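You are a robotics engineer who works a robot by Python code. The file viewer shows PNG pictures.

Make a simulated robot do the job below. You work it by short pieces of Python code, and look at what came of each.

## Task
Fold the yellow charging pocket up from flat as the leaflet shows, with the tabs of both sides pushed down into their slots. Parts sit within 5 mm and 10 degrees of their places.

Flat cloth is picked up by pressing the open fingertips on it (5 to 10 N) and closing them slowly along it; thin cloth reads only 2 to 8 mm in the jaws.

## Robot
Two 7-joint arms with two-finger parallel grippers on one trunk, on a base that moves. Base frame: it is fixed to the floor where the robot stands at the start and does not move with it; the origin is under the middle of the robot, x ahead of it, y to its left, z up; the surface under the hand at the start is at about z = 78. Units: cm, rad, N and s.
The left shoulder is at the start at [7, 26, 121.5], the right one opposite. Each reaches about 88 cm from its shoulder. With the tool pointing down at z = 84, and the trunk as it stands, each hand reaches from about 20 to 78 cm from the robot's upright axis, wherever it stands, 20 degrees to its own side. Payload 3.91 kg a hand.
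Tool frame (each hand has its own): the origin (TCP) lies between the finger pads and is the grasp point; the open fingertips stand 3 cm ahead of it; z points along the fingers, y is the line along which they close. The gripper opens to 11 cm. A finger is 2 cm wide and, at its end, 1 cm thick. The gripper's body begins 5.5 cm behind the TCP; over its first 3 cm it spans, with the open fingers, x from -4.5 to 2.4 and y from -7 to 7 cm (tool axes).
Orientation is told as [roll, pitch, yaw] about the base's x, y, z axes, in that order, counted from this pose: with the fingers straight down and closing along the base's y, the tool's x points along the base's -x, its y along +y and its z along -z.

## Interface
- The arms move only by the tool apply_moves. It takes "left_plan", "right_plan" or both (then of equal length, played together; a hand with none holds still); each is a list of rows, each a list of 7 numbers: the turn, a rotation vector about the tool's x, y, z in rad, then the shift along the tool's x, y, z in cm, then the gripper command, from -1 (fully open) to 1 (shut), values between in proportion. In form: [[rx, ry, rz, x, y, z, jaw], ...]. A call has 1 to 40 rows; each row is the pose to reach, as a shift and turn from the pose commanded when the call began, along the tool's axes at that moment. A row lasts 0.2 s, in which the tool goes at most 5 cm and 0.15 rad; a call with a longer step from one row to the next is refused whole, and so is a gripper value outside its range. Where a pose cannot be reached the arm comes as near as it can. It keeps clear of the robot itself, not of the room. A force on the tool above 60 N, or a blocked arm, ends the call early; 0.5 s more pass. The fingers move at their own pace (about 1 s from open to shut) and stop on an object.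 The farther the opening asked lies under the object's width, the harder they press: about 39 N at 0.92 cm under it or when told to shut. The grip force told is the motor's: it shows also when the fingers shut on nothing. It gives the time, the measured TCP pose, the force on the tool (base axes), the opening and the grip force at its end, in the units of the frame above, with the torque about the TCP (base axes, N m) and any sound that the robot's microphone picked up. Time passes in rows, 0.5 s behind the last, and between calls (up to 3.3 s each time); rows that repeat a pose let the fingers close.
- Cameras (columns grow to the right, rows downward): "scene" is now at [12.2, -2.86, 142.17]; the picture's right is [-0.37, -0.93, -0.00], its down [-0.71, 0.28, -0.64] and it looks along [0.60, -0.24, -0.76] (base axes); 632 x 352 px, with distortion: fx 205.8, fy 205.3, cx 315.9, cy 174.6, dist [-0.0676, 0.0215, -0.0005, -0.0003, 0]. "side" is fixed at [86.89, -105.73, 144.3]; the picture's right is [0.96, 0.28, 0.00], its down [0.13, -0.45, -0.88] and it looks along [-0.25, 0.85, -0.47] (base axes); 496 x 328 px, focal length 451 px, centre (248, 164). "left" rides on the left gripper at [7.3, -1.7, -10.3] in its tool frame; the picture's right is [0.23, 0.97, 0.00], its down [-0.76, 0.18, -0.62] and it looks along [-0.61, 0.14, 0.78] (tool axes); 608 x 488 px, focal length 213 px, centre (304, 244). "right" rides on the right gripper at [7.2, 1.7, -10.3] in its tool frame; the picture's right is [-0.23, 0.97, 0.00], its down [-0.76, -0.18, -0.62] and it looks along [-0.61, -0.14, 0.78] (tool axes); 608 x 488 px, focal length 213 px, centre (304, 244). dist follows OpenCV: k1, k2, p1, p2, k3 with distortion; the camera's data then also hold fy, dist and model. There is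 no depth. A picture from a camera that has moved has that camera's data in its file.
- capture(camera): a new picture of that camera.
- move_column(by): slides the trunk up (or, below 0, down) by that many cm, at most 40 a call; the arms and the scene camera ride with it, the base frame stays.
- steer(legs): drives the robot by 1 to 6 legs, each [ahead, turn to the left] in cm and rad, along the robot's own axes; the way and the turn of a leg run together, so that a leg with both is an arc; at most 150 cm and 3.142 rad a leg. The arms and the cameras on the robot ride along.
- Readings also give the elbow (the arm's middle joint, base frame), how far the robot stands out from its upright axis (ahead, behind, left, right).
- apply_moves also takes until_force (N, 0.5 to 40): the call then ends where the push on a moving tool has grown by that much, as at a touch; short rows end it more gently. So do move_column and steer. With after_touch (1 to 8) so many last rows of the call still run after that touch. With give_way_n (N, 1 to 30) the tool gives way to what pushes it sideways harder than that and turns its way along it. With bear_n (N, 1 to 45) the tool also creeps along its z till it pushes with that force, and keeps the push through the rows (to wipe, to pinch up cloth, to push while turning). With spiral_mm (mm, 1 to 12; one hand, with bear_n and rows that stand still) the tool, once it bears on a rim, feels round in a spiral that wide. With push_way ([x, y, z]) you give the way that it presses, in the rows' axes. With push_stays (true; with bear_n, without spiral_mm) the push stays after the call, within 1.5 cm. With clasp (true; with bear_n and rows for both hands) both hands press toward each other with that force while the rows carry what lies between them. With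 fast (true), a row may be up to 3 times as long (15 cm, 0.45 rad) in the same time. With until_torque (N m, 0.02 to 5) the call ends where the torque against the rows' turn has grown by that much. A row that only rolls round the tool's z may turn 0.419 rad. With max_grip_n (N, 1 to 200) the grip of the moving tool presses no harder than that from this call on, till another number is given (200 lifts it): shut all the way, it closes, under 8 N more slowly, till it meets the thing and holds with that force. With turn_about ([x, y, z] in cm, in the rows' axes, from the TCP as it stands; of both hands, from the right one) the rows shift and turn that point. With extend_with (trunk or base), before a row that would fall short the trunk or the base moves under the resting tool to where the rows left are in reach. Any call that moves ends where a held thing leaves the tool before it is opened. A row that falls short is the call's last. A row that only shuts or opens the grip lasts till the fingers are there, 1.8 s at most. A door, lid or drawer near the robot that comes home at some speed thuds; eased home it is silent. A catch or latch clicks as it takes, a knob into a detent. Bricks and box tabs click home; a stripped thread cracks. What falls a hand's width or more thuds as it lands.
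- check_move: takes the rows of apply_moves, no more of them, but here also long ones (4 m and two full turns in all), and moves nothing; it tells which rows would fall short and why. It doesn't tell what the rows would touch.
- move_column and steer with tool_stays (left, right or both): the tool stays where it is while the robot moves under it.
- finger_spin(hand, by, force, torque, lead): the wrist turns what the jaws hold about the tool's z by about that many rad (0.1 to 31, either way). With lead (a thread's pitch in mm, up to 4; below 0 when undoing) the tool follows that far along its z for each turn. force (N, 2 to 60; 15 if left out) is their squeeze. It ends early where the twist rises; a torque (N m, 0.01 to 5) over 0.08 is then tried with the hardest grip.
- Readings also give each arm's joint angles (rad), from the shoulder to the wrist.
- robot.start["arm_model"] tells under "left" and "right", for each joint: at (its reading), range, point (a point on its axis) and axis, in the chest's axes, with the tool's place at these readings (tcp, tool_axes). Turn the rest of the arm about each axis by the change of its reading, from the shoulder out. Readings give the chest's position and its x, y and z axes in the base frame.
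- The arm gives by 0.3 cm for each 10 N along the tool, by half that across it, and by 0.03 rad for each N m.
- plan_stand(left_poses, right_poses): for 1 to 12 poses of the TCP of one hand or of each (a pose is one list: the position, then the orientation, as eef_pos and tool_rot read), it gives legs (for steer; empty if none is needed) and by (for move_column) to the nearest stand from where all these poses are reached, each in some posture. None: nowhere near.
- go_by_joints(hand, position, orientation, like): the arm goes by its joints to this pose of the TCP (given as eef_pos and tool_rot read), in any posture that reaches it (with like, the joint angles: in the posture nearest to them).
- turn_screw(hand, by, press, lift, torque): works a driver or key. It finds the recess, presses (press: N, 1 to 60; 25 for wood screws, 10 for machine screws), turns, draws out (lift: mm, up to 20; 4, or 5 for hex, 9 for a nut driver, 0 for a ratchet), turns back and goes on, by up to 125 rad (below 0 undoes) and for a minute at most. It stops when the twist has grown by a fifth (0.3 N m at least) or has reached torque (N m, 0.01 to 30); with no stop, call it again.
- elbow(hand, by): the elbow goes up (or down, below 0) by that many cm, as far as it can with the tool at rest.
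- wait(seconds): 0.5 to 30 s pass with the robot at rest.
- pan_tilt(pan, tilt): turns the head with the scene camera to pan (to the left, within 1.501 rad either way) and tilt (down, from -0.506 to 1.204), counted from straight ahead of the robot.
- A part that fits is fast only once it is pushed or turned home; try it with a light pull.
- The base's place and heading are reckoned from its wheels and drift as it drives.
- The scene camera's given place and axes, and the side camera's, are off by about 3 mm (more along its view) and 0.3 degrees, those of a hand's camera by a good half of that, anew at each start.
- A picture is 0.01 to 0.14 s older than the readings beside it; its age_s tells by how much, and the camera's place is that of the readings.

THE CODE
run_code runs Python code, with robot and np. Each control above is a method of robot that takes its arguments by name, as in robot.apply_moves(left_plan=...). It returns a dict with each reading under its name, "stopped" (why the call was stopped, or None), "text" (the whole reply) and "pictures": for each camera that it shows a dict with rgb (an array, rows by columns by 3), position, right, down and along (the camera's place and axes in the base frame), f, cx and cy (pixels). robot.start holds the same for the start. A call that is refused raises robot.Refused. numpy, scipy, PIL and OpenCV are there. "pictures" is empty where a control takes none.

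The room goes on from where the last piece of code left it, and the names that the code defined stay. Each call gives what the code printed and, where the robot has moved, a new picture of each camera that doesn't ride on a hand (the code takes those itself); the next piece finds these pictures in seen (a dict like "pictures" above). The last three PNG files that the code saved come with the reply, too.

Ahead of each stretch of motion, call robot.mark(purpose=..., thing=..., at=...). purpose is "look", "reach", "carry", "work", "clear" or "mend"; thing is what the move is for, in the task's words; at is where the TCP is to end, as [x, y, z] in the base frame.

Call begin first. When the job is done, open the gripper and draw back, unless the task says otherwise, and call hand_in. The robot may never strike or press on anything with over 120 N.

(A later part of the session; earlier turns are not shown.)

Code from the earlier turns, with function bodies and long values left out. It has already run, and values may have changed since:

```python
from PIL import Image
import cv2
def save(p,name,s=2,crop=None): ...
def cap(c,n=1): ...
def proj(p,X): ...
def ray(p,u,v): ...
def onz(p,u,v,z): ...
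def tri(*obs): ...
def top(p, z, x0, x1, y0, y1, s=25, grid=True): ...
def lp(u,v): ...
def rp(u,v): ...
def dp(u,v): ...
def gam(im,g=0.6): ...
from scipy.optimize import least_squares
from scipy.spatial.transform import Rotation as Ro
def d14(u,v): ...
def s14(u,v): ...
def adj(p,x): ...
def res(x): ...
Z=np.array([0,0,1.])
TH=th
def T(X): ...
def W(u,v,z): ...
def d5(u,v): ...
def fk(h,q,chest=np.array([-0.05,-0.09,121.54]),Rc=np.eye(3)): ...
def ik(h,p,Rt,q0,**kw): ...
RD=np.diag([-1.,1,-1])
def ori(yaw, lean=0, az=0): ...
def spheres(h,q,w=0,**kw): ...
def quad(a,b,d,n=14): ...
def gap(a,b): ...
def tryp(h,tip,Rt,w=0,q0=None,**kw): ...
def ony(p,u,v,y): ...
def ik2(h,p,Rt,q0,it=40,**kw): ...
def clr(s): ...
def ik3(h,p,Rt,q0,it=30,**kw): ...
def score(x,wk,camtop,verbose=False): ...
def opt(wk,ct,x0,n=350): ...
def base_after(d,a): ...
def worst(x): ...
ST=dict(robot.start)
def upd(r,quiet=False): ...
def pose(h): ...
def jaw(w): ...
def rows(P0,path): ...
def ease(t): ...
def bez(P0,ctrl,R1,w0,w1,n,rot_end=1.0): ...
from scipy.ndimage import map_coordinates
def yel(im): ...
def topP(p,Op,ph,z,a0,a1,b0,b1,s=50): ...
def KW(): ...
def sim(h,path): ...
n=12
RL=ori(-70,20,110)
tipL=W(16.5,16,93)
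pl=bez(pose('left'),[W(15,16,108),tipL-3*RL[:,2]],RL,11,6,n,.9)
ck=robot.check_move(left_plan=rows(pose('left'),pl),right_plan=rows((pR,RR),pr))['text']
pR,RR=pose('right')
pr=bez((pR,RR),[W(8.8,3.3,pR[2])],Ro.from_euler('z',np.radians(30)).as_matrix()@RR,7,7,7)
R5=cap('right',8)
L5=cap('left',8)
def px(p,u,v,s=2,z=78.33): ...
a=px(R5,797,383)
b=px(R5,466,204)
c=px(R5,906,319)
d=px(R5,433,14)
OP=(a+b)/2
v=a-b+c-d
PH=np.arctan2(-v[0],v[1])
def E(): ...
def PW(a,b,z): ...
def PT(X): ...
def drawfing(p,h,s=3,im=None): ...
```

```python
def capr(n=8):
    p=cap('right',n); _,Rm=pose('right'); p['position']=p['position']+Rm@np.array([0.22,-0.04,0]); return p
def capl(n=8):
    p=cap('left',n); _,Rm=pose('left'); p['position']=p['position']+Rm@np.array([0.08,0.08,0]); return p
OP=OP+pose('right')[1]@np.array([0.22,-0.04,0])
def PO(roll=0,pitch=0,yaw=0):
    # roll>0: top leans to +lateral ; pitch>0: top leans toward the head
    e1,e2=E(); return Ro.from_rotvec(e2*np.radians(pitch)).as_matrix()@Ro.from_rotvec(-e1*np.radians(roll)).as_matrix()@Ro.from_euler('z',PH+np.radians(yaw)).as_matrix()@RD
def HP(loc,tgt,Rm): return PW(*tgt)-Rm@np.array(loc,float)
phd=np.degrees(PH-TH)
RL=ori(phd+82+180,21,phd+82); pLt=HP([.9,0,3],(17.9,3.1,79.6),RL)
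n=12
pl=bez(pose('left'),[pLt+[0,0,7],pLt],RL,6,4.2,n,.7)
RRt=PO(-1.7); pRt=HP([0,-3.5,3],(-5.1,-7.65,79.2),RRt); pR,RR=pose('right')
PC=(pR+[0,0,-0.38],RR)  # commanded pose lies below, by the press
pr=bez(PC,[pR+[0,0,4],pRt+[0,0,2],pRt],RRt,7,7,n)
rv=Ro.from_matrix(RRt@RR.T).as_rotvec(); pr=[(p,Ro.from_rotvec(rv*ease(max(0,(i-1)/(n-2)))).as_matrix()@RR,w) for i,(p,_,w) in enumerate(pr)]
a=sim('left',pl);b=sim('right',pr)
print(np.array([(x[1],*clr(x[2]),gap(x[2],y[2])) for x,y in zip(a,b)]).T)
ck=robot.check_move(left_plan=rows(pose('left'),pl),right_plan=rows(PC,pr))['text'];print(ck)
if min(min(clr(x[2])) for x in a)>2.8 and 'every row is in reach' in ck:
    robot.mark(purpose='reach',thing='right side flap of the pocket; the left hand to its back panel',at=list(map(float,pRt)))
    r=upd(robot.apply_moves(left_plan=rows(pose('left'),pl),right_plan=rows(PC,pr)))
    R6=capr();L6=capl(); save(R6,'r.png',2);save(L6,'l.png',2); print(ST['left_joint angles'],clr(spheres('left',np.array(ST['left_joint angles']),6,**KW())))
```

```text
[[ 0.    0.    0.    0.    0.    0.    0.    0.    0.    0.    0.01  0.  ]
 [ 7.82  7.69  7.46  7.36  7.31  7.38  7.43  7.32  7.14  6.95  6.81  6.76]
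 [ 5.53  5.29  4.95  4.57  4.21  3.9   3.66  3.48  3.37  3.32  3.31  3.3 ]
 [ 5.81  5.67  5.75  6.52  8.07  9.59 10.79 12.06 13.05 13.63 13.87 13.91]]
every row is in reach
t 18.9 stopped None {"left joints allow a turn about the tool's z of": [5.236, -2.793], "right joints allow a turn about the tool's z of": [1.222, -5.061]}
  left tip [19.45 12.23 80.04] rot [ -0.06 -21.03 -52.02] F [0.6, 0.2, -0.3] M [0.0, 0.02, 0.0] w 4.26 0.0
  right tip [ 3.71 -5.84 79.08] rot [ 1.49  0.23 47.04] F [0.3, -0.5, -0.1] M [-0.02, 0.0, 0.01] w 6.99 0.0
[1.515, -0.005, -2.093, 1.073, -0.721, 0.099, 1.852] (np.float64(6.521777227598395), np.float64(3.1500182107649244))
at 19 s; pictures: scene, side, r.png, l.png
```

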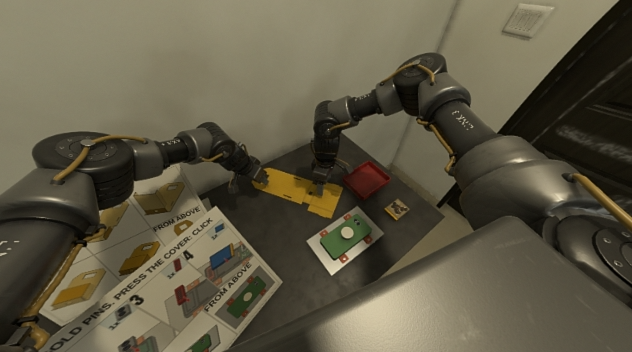

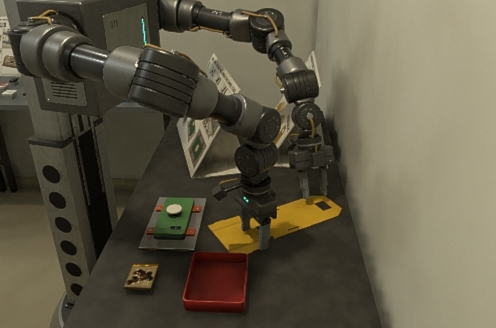

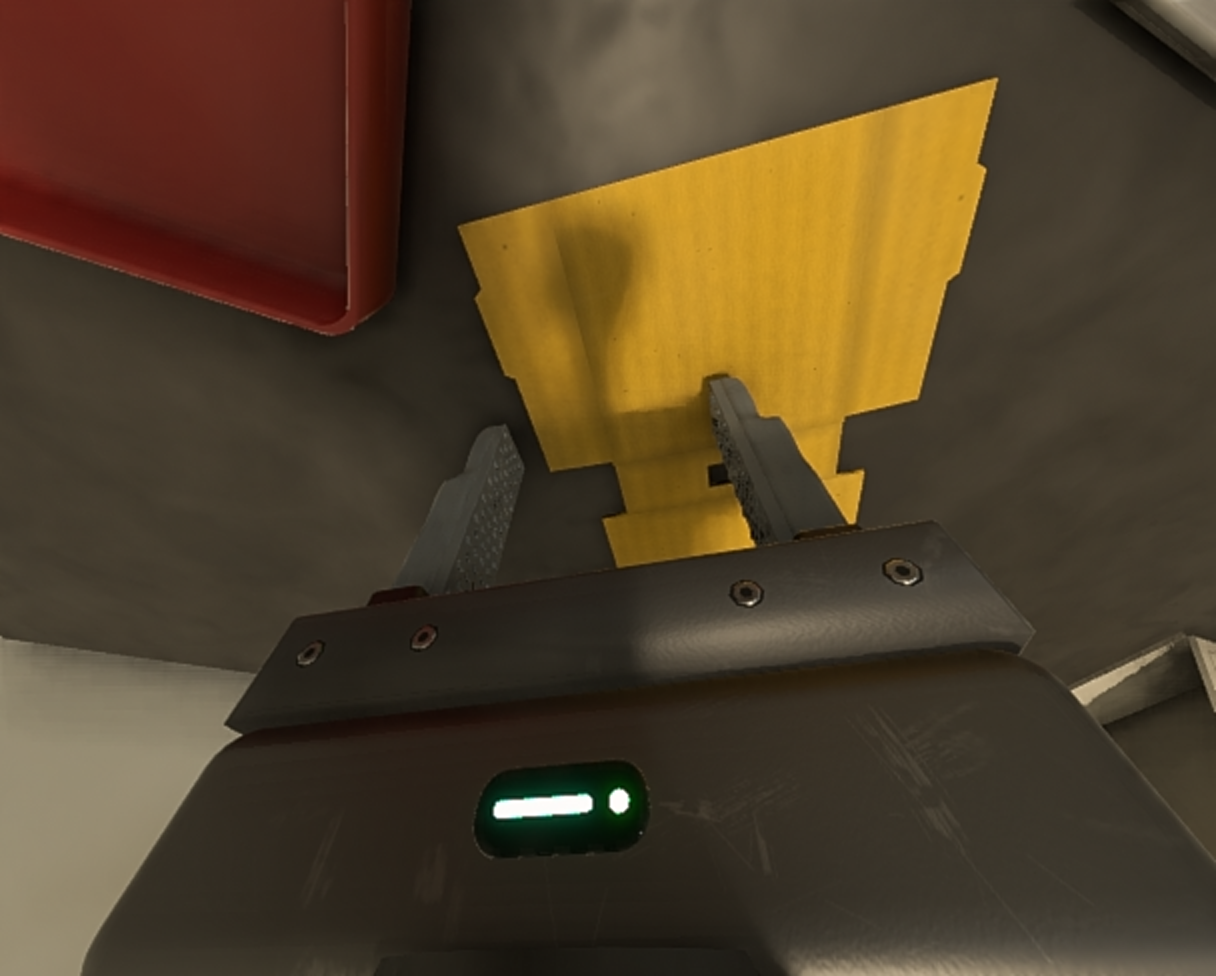

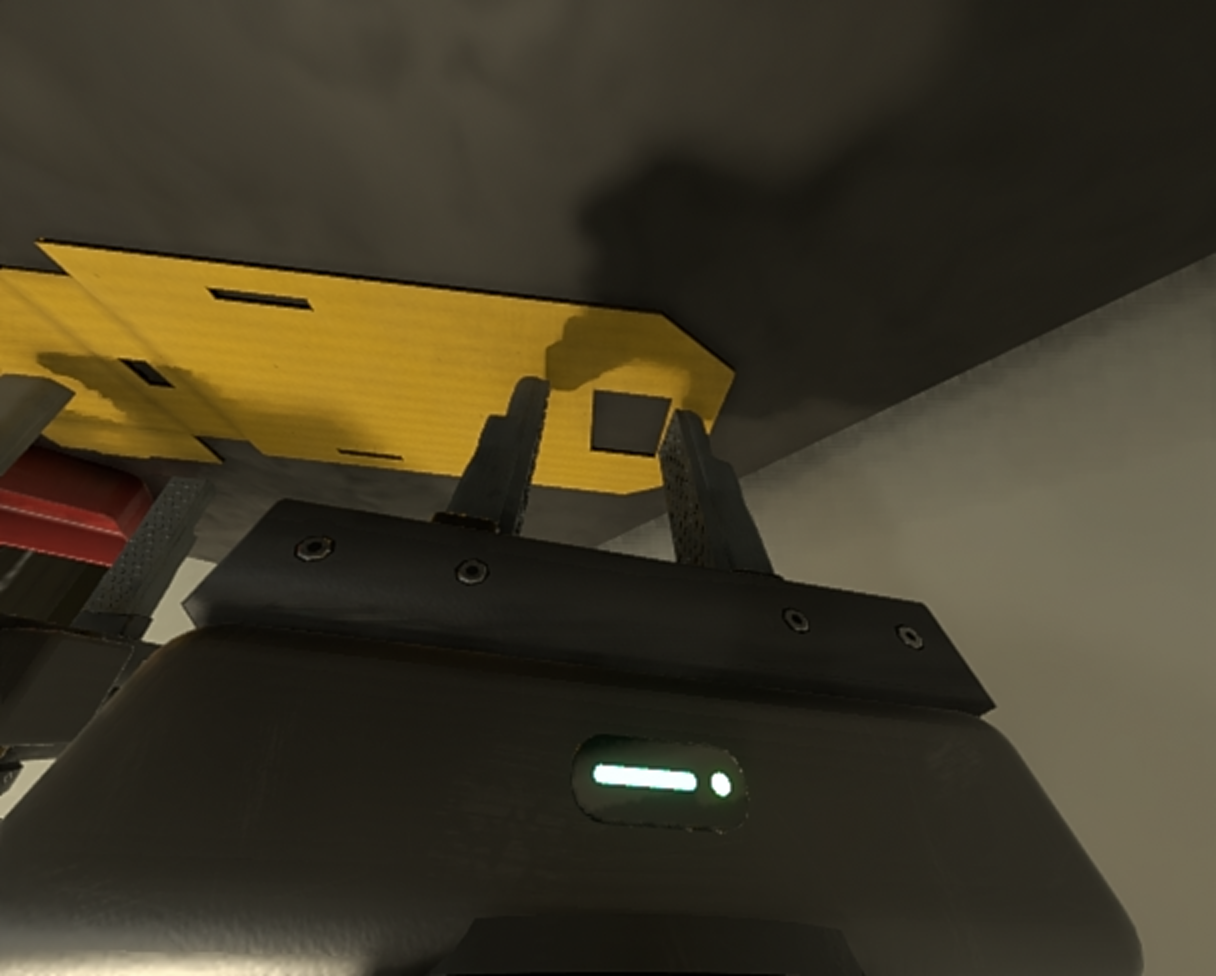

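```python
pL,RLm=pose('left'); 
print([PT(pL+RLm@np.array([.9,s*2.55,3])) for s in(-1,1)])
for nm,uv in dict(back=(36,241),sh=(663,316),hd=(735,373),h1=(594,391),h2=(671,398)).items(): print(nm,PT(px(L6,*uv)))
for nm,uv in dict(eR=(457,227),eL=(997,77),fR=(551,472),fL=(919,399),bR=(602,519),bL=(864,470)).items(): print(nm,PT(px(R6,*uv)))
dn=RLm.T@(-Z); sh=RLm.T@(E()[0]*0.1-E()[1]*0.3)
robot.mark(purpose='work',thing="hold the pocket's back panel down",at=list(map(float,pL-1.35*Z)))
jl=jaw(4.2)
pl=[[0,0,0,*map(float,dn*d+sh*min(1,d)),jl] for d in(.4,.8,1.1,1.3,1.4)]
r=upd(robot.apply_moves(left_plan=pl,bear_n=20,push_way=list(map(float,dn)),push_stays=True))
L7=capl(); save(L7,'l.png',2); save(gam(L7['rgb']),'l2.png',8,(0,100,200,260))
```

```text
[array([15.54,  3.47, 79.72]), array([20.58,  2.71, 79.71])]
back [ 0.25  5.7  78.33]
sh [19.23  5.53 78.33]
hd [22.11  3.58 78.33]
h1 [17.22  1.94 78.33]
h2 [20.16  2.01 78.33]
eR [-11.88  -7.18  78.33]
eL [-11.9    6.95  78.33]
fR [-3.09 -7.16 78.33]
fL [-3.06  7.01 78.33]
bR [-0.07 -5.73 78.33]
bL [-0.12  5.47 78.33]
t 20.0 stopped None {'left_still pressing with': 20, "left joints allow a turn about the tool's z of": [5.061, -2.967]}
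  left tip [19.6  12.07 78.63] rot [  0.17 -21.31 -52.08] F [-5.2, 3.7, 24.9] M [0.13, 0.08, -0.01] w 4.26 0.1
  right tip [ 3.38 -5.69 79.25] rot [ 1.32  0.   47.04] F [0.1, -0.2, 0.0] M [0.01, 0.01, 0.02] w 6.99 0.0
at 20 s; pictures: scene, side, l.png, l2.png
```

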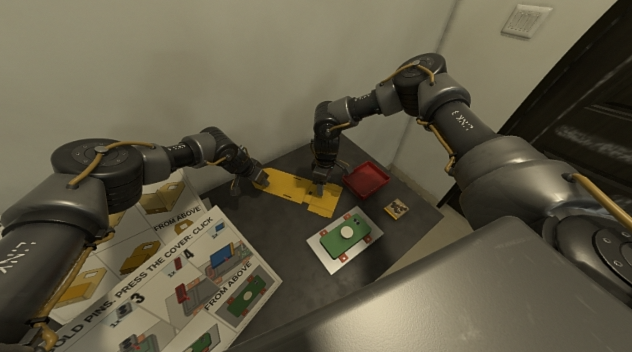

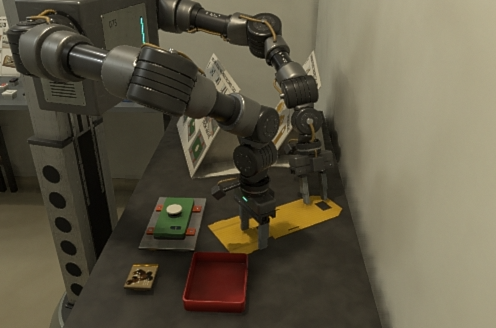

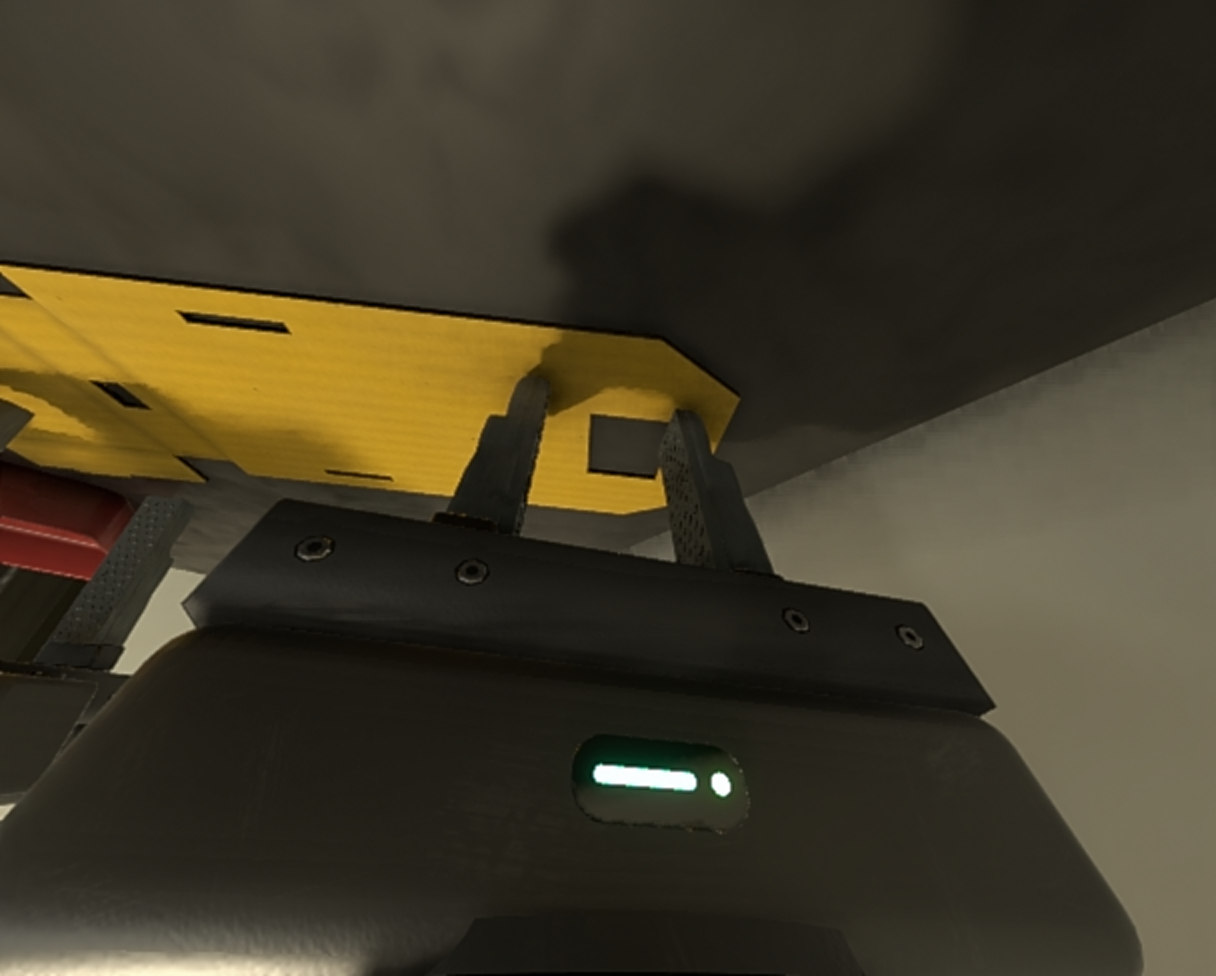

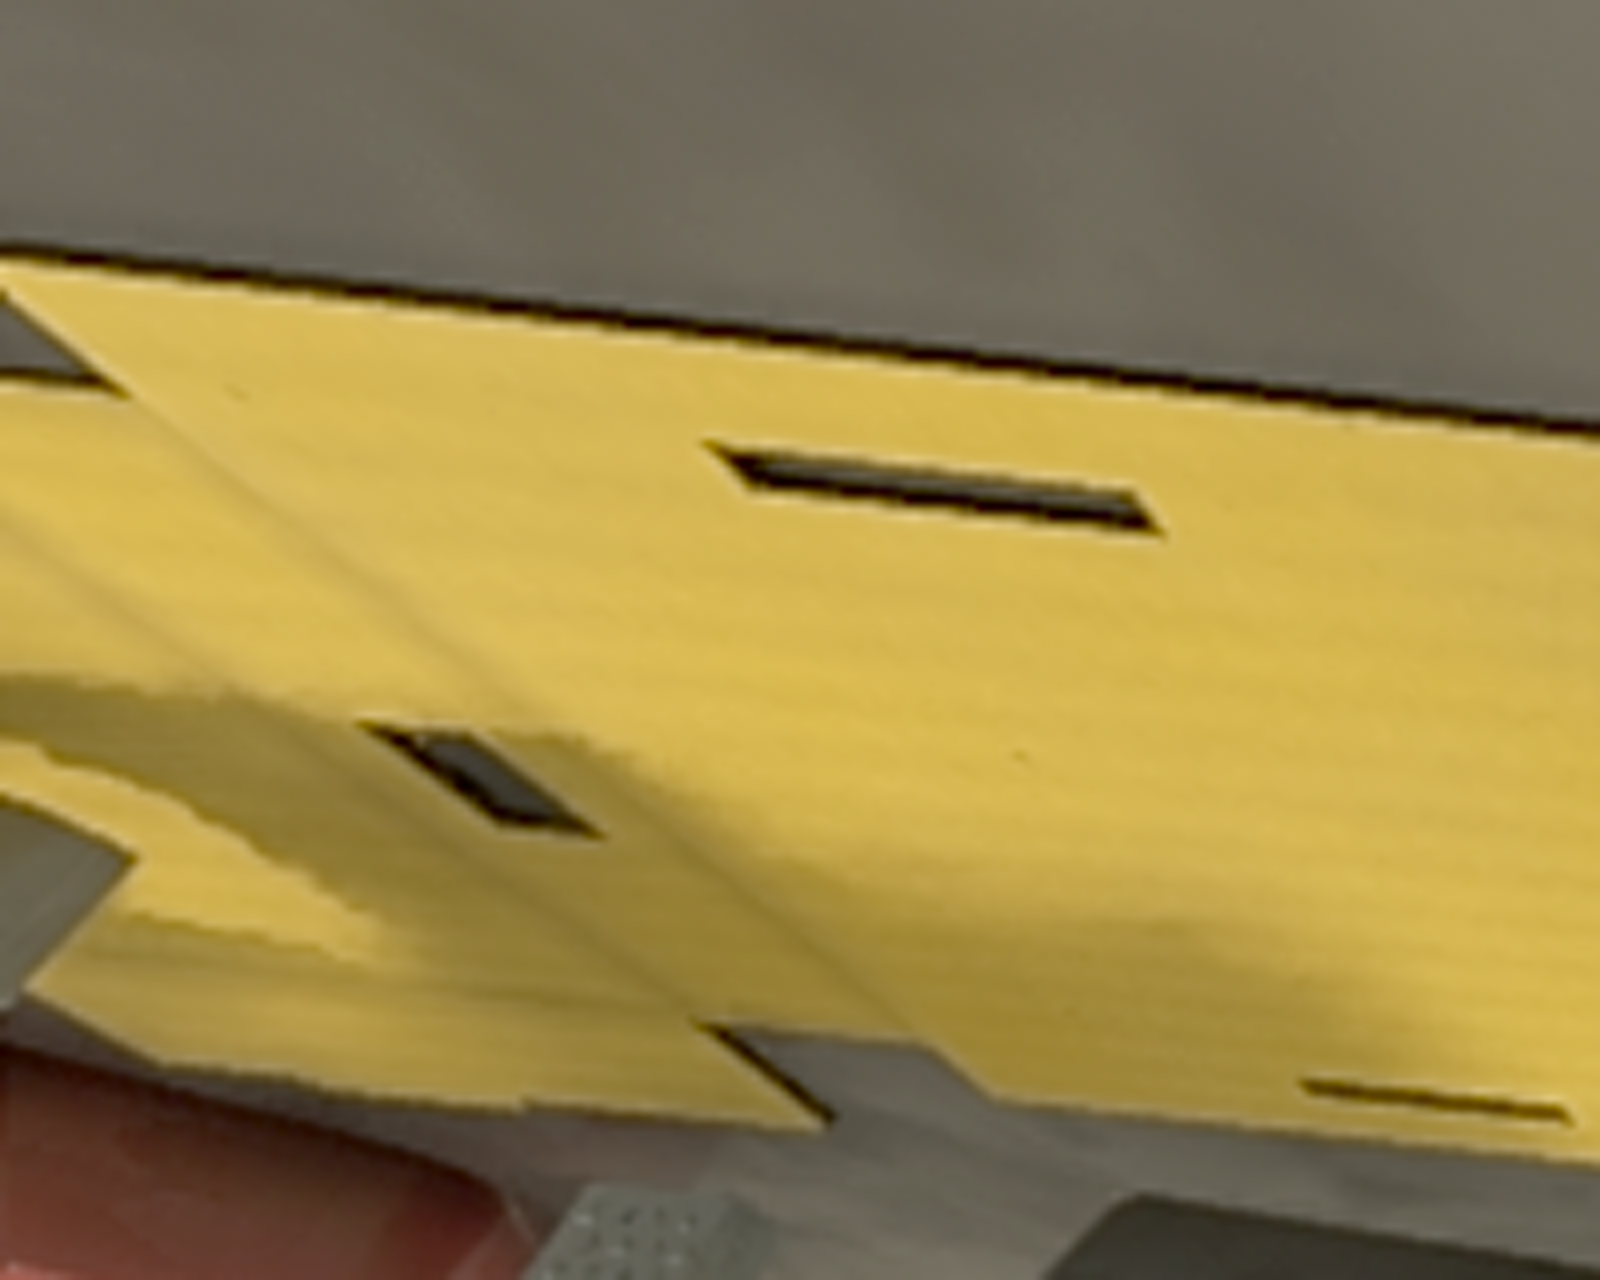

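```python
def edgefit(p,edges,z=78.33,rng=0.7,it=2,apply=True,verbose=True):
    # edges: (a0,b0,a1,b1) with yellow on the left of the direction of travel
    global OP,PH
    Y=cv2.GaussianBlur(p['rgb'][...,0].astype(float),(0,0),0.7); keep=(OP.copy(),PH)
    for _ in range(it):
        A=[];bb=[];ids=[]
        for k,(a0,b0,a1,b1) in enumerate(edges):
            d=np.array([a1-a0,b1-b0]);Ln=np.linalg.norm(d);d=d/Ln;nn=np.array([d[1],-d[0]])
            for t in np.arange(0,Ln+.01,.3):
                c=np.array([a0,b0])+t*d; ss=np.arange(-rng,rng,.01); q=c+ss[:,None]*nn
                e1,e2=E(); X=np.array([OP[0],OP[1],z])+q[:,:1]*e1+q[:,1:]*e2; uv=proj(p,X)
                if uv.min()<1 or uv[:,0].max()>606: continue
                g=np.gradient(map_coordinates(Y,[uv[:,1],uv[:,0]],order=3,prefilter=False)); i=g.argmin()
                if g[i]>-0.8: continue
                A.append([nn[0],nn[1],c[0]*nn[1]-c[1]*nn[0]]);bb.append(ss[i]);ids.append(k)
        A=np.array(A);bb=np.array(bb);ids=np.array(ids)
        s=least_squares(lambda x:np.r_[A@x-bb,0.02*x],np.zeros(3),loss='soft_l1',f_scale=.08).x
        e1,e2=E(); OP=OP+s[0]*e1+s[1]*e2; PH=PH+s[2]; rng=.35
    rs=bb-A@s
    if verbose: print('pocket',T(OP)[:2],round(np.degrees(PH-TH),2),'res',np.array([np.median(rs[ids==k]) if (ids==k).any() else np.nan for k in range(len(edges))]))
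    if not apply: OP,PH=keep
ED=dict(fR=(-6.9,-7.1,-3.4,-7.1),tR=(-9.8,-7.4,-7.7,-7.4),fL=(-3.4,7.1,-6.9,7.1),tL=(-7.7,7.4,-9.8,7.4),end=(-11.8,4,-11.8,-4),bR=(-2.4,-4.5,-.5,-4.5),bL=(-.5,4.5,-2.4,4.5),kR=(.4,-5.62,3,-5.62),kL=(3,5.62,.4,5.62))
def fing(h='right'):
    p,Rm=pose(h);w=ST[h+'_width']; e=Ro.from_matrix(Ro.from_euler('z',-PH).as_matrix()@Rm@RD).as_euler('xyz',degrees=True)
    print(' pads R',PT(p+Rm@np.array([0,-w/2,3])),'L',PT(p+Rm@np.array([0,w/2,3])),'roll,pitch,yaw',e*[-1,1,1],'F',PT(np.array(ST[h+'_wrist_force'])+[OP[0],OP[1],0]),'M',PT(np.array(ST[h+'_wrist_torque'])+[OP[0],OP[1],0]))
R7=capr(); edgefit(R7,list(ED.values())); fing()
P0=pose('right'); Rt=PO(-2.3)
path=[(HP([0,-3.5,3],(-5.1,-7.45,z),Rt),Rt,7) for z in [78.9,78.6,78.4]+list(np.arange(78.3,77.6,-.08))]
robot.mark(purpose='reach',thing='edge of the right side flap',at=list(map(float,path[5][0])))
r=upd(robot.apply_moves(right_plan=rows(P0,path),until_force=3))
R7=capr(); edgefit(R7,list(ED.values()),rng=.4); fing(); save(gam(R7['rgb'],.75),'r.png',5,(190,20,520,300))
```

```text
pocket [5.79 0.35] 32.91 res [ 0.02  0.02  0.02  0.03 -0.   -0.01 -0.04  0.03  0.03]
 pads R [-5.27 -7.26 79.17] L [-5.34 -0.27 79.33] roll,pitch,yaw [-1.32  0.    0.59] F [-0.08 -0.21  0.  ] M [ 0.01 -0.    0.02]
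t 22.6 stopped stopped in row 10 (right hand): the force on the tool changed by as much as was asked; the commanded pose now lies on the row's line, as far along as the tool got {'left_still pressing with': 20, "right joints allow a turn about the tool's z of": [1.222, -5.061], 'stopped in row 10 (right hand)': "the force on the tool changed by as much as was asked; the commanded pose now lies on the row's line, as far along as the tool got"}
  left tip [19.6  12.05 78.63] rot [  0.   -21.14 -52.2 ] F [-4.7, 3.2, 20.2] M [0.12, 0.06, 0.01] w 4.26 0.1
  right tip [ 3.89 -5.8  78.16] rot [ 2.06  0.29 46.7 ] F [-0.2, -0.4, 0.5] M [0.01, -0.01, 0.0] w 6.99 0.0
pocket [5.71 0.3 ] 32.98 res [ 0.04  0.04  0.05  0.05 -0.   -0.   -0.02  0.05  0.05]
 pads R [-4.84 -7.62 78.04] L [-4.86 -0.64 78.29] roll,pitch,yaw [-2.06  0.29  0.18] F [-0.43 -0.13  0.5 ] M [-0.   -0.01  0.  ]
at 23 s; pictures: scene, side, r.png
```

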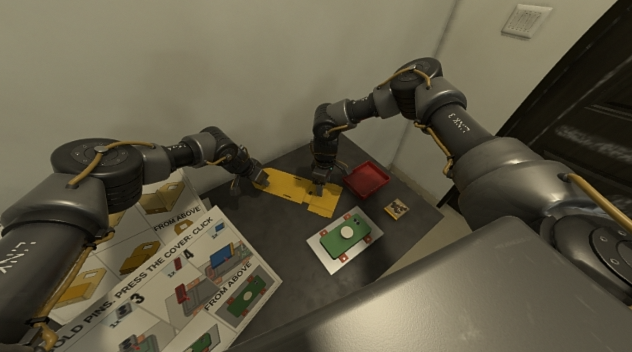

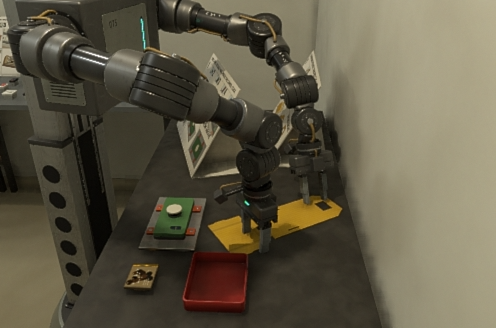

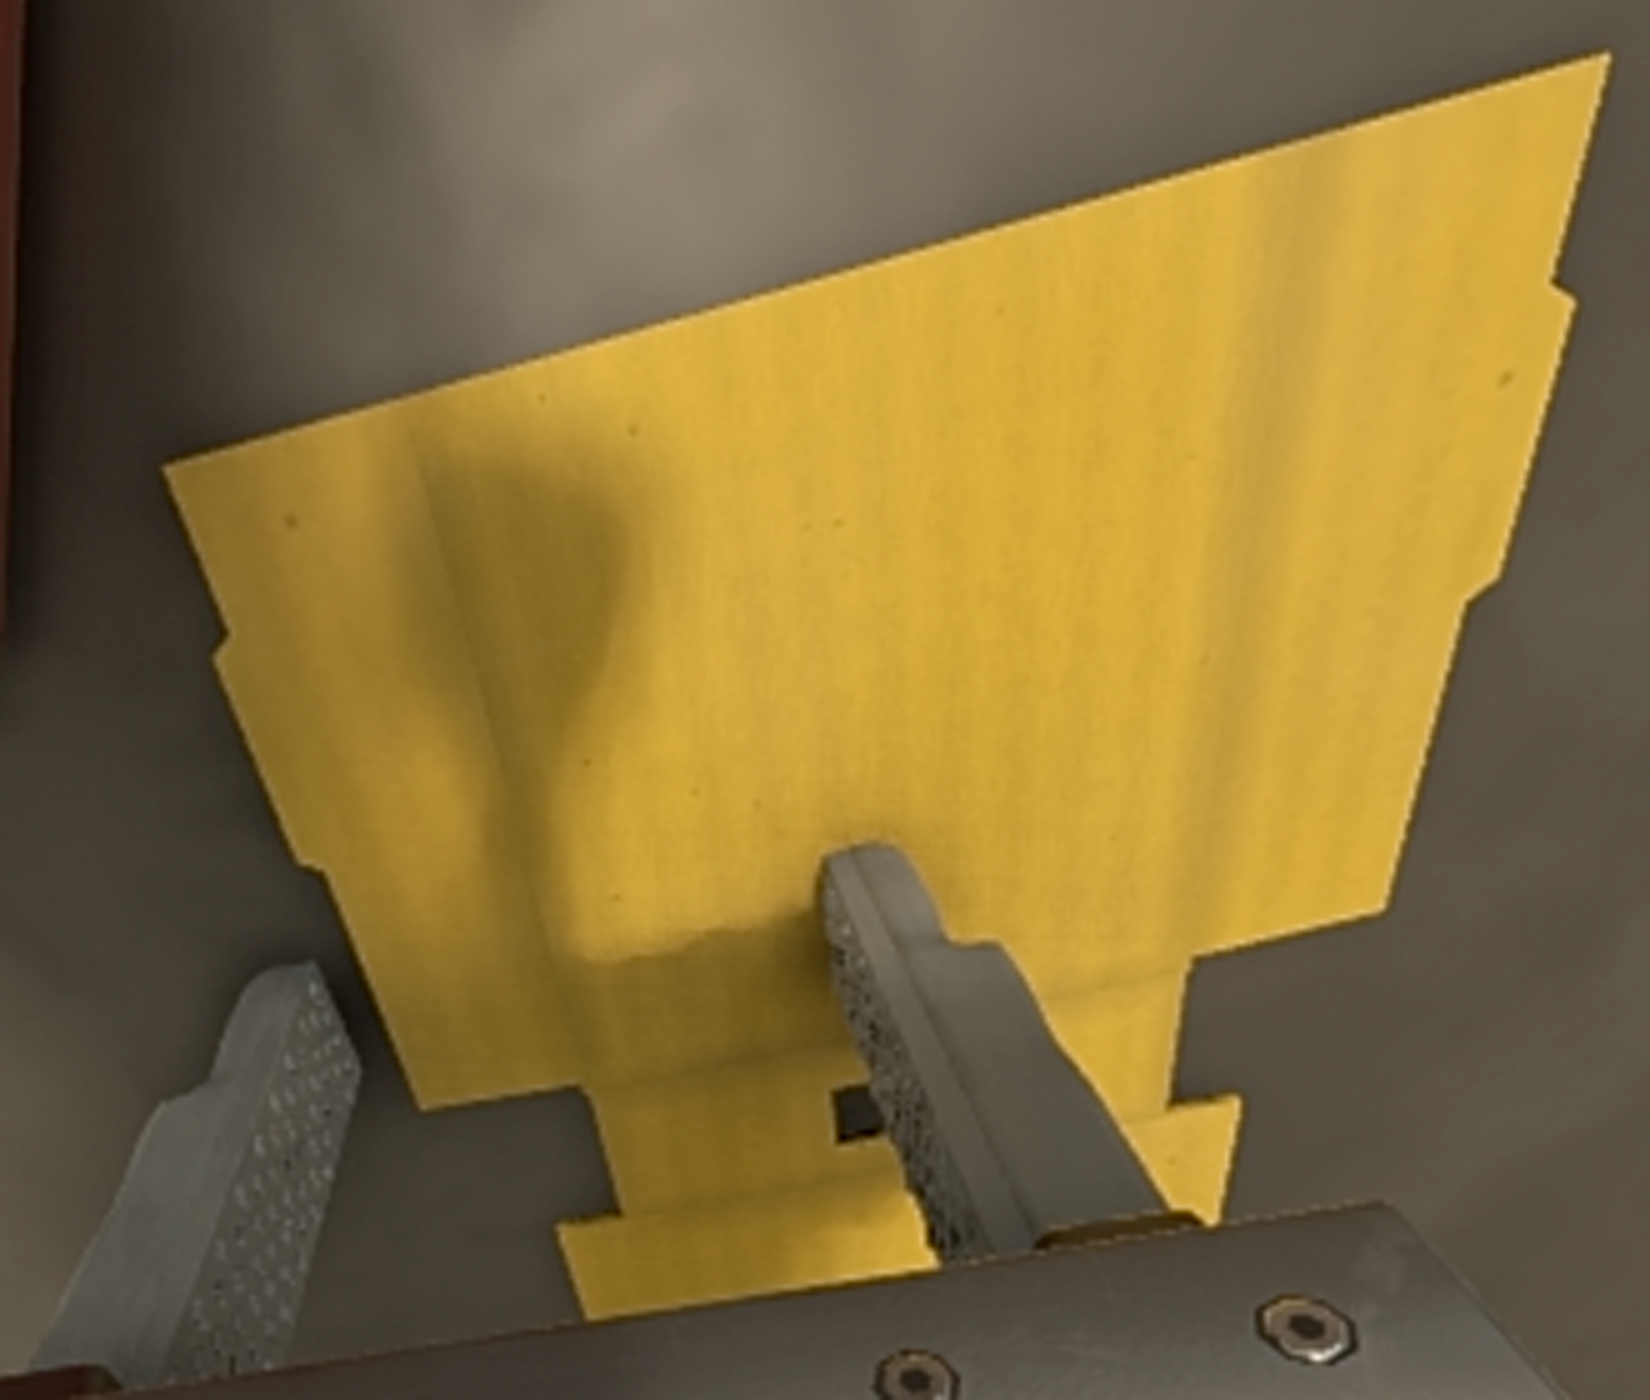

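```python
ZC=78.26
def look(edges=None,crop=(190,20,520,300),s=5,rng=.5,apply=True):
    global RC
    RC=capr()
    if edges: edgefit(RC,[ED[k] for k in edges],z=ZC,rng=rng,apply=apply)
    fing(); save(gam(RC['rgb'],.75),'r.png',s,crop)
edgefit(R7,list(ED.values()),z=ZC,rng=.4); fing()
P0=pose('right'); a0,b0,z0=PT(P0[0]+P0[1]@np.array([0,-3.5,3]))
path=[]
for t in(.25,.5,.75,1):
    Rt=PO(-2.06-.7*min(1,2*t),0.1,0.1); path.append((HP([0,-3.5,3],(a0,b0+.7*t,z0-.04),Rt),Rt,7))
robot.mark(purpose='work',thing='fold the right side flap up',at=list(map(float,path[-1][0])))
r=upd(robot.apply_moves(right_plan=rows(P0,path)),1); CMD=path[-1][:2]; print(r['stopped'],ST['left_wrist_force'],ST['left_wrist_torque'])
look(list(ED))
```

```text
pocket [5.71 0.32] 33.03 res [ 0.08  0.08  0.09  0.1  -0.    0.02 -0.    0.08  0.09]
 pads R [-4.85 -7.63 78.04] L [-4.87 -0.65 78.29] roll,pitch,yaw [-2.06  0.29  0.12] F [-0.43 -0.13  0.5 ] M [-0.   -0.01  0.  ]
None [-3.3, 1.0, 16.6] [0.04, 0.03, -0.05]
pocket [5.74 0.38] 32.78 res [ 0.05  0.07  0.07  0.06 -0.    0.02 -0.01  0.07  0.06]
 pads R [-4.91 -7.05 77.93] L [-4.88 -0.12 78.27] roll,pitch,yaw [-2.81  0.   -0.25] F [-1.93  2.31  3.7 ] M [-0.08  0.06 -0.09]
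at 24 s; pictures: scene, side, r.png
```

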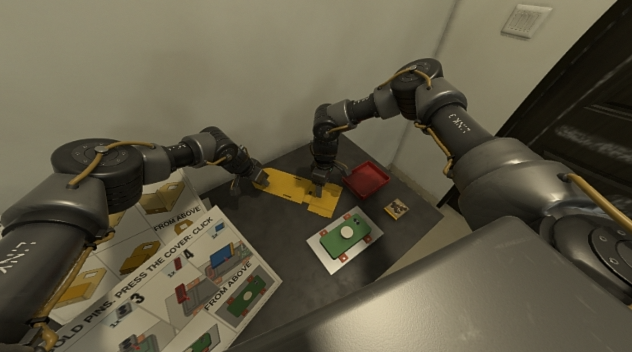

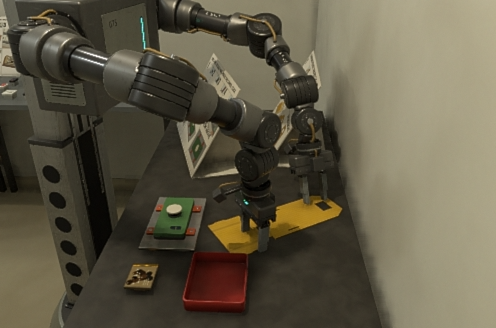

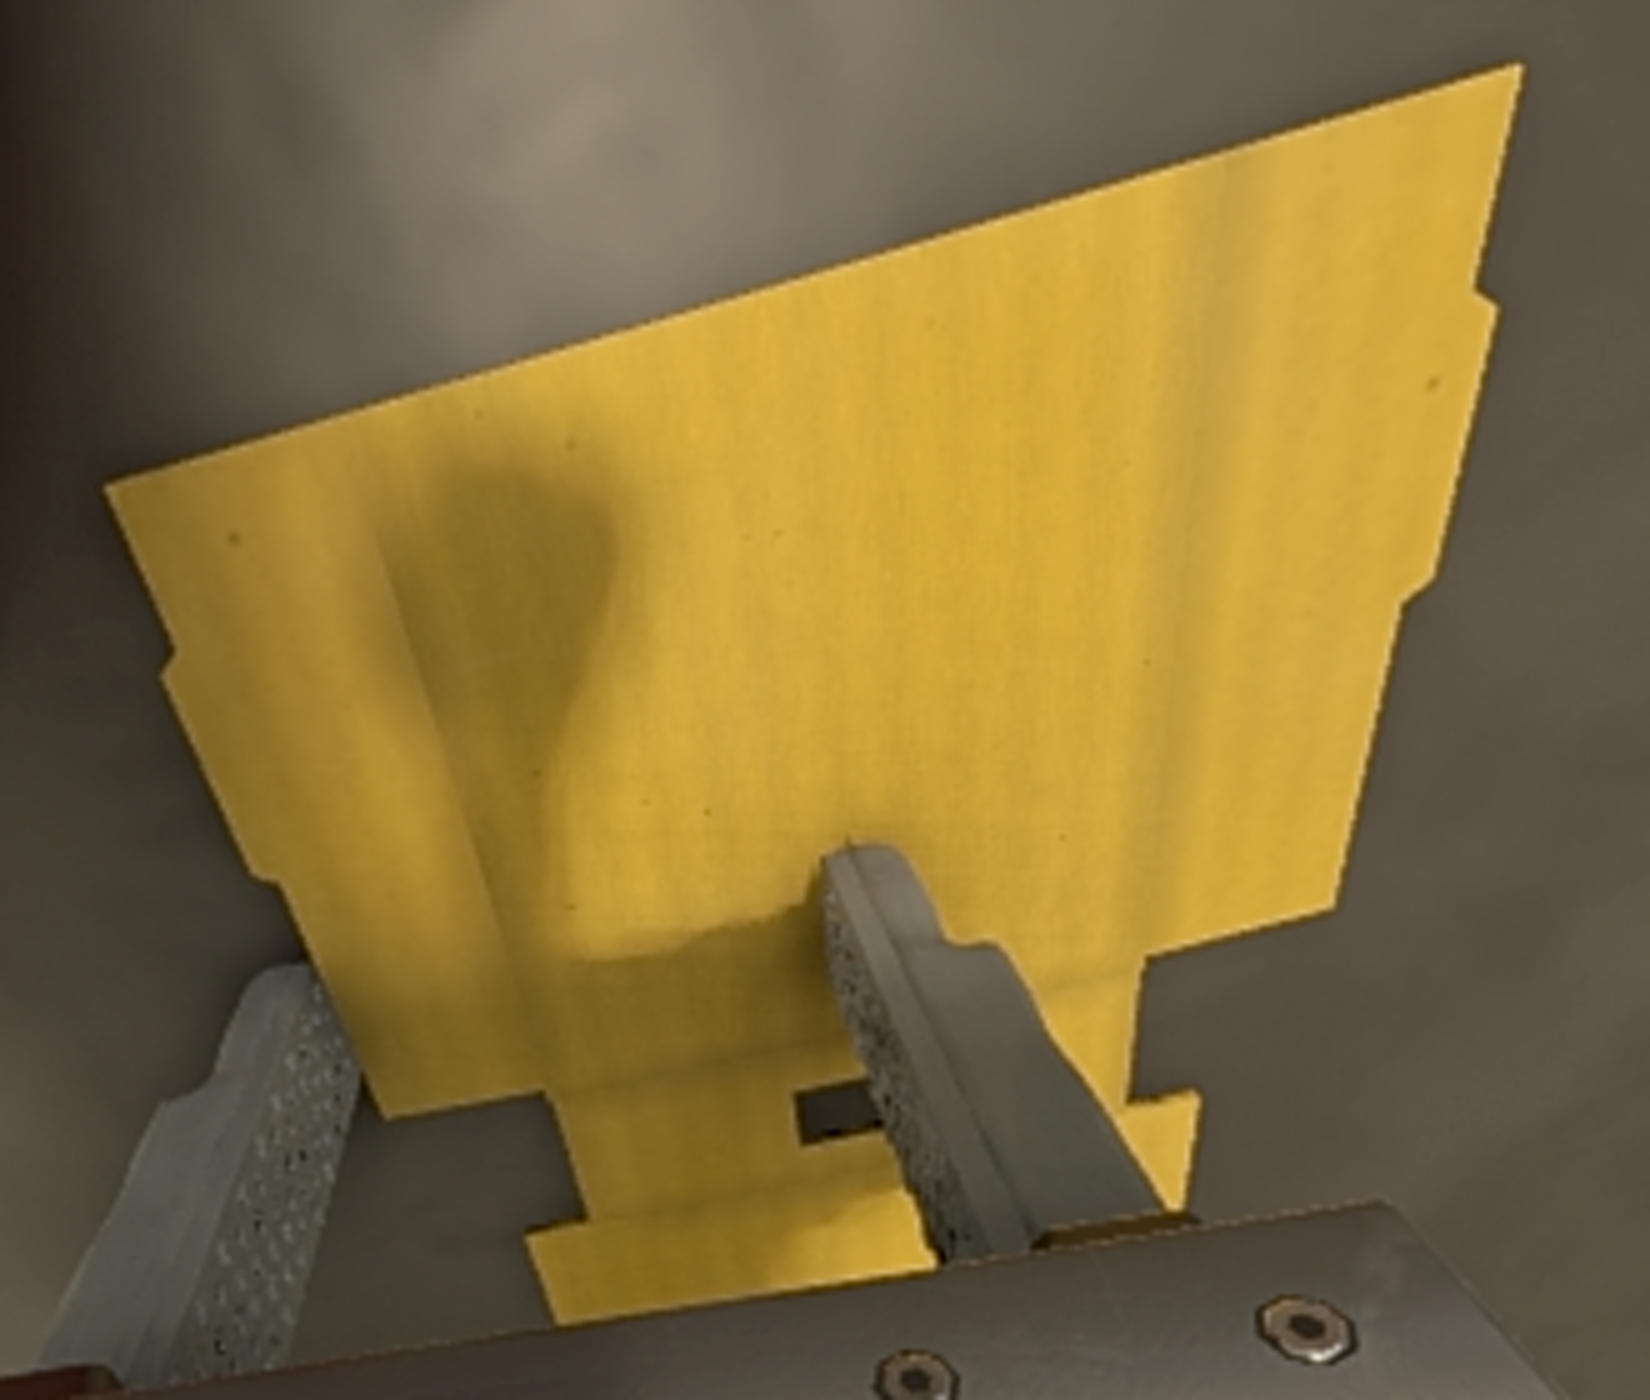

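```python
def cmdpad(sg,w=7): return PT(CMD[0]+CMD[1]@np.array([0,sg*w/2,3]))
def go(path,**kw):
    global CMD
    r=upd(robot.apply_moves(right_plan=rows(CMD,path),**kw),1)
    CMD=path[-1][:2] if not r['stopped'] else pose('right')
    print('t',r['time'],'stopped',r['stopped'],{k:v for k,v in r.items() if k not in robot.start and 'joints allow' not in k},'LF',ST['left_wrist_force'],ST['left_wrist_torque'],'w',ST['right_width'],ST['right_grip_force']); return r
def rollfor(dz,w=7):  # scoop tip dz above the holding tip
    return np.degrees(np.arcsin(dz/(w+0.9 if dz>0 else w)))
a0,b0,z0=cmdpad(-1); print(a0,b0,z0); zhold=z0+0.38; Rf=2.65
path=[]
for al,ex in[(-3,.08),(-1,.15),(3,.21),(8,.26),(14,.3),(20,.33),(26,.35),(31,.37),(33,.38)]:
    z=z0+Rf*(np.sin(np.radians(al))+.065); b=b0+Rf*(1-np.cos(np.radians(al)))+ex
    Rt=PO(rollfor(z-zhold),0.1,0.2); path.append((HP([0,-3.5,3],(a0,b,z),Rt),Rt,7))
SC=(a0,b0,z0,OP.copy(),PH)
robot.mark(purpose='work',thing='fold the right side flap up',at=list(map(float,path[-1][0])))
go(path); look(['end','bR','bL','kR','kL','fL','tL'],apply=False); LC=capl(); save(gam(LC['rgb']),'l2.png',6,(0,100,200,300))
```

```text
-4.886967112201543 -6.995923948154501 77.99601005457461
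t 26.4 stopped None {'left_still pressing with': 20} LF [-3.9, 3.5, 19.9] [0.12, 0.04, -0.12] w 6.97 0.1
pocket [5.67 0.31] 32.48 res [ 0.   -0.02 -0.02  0.03  0.03  0.01 -0.  ]
 pads R [-4.82 -6.4  79.52] L [-4.81  0.5  78.49] roll,pitch,yaw [ 8.54  0.   -0.14] F [ 0.25 -1.42  0.7 ] M [-0.02 -0.01 -0.07]
at 26 s; pictures: scene, side, r.png, l2.png
```

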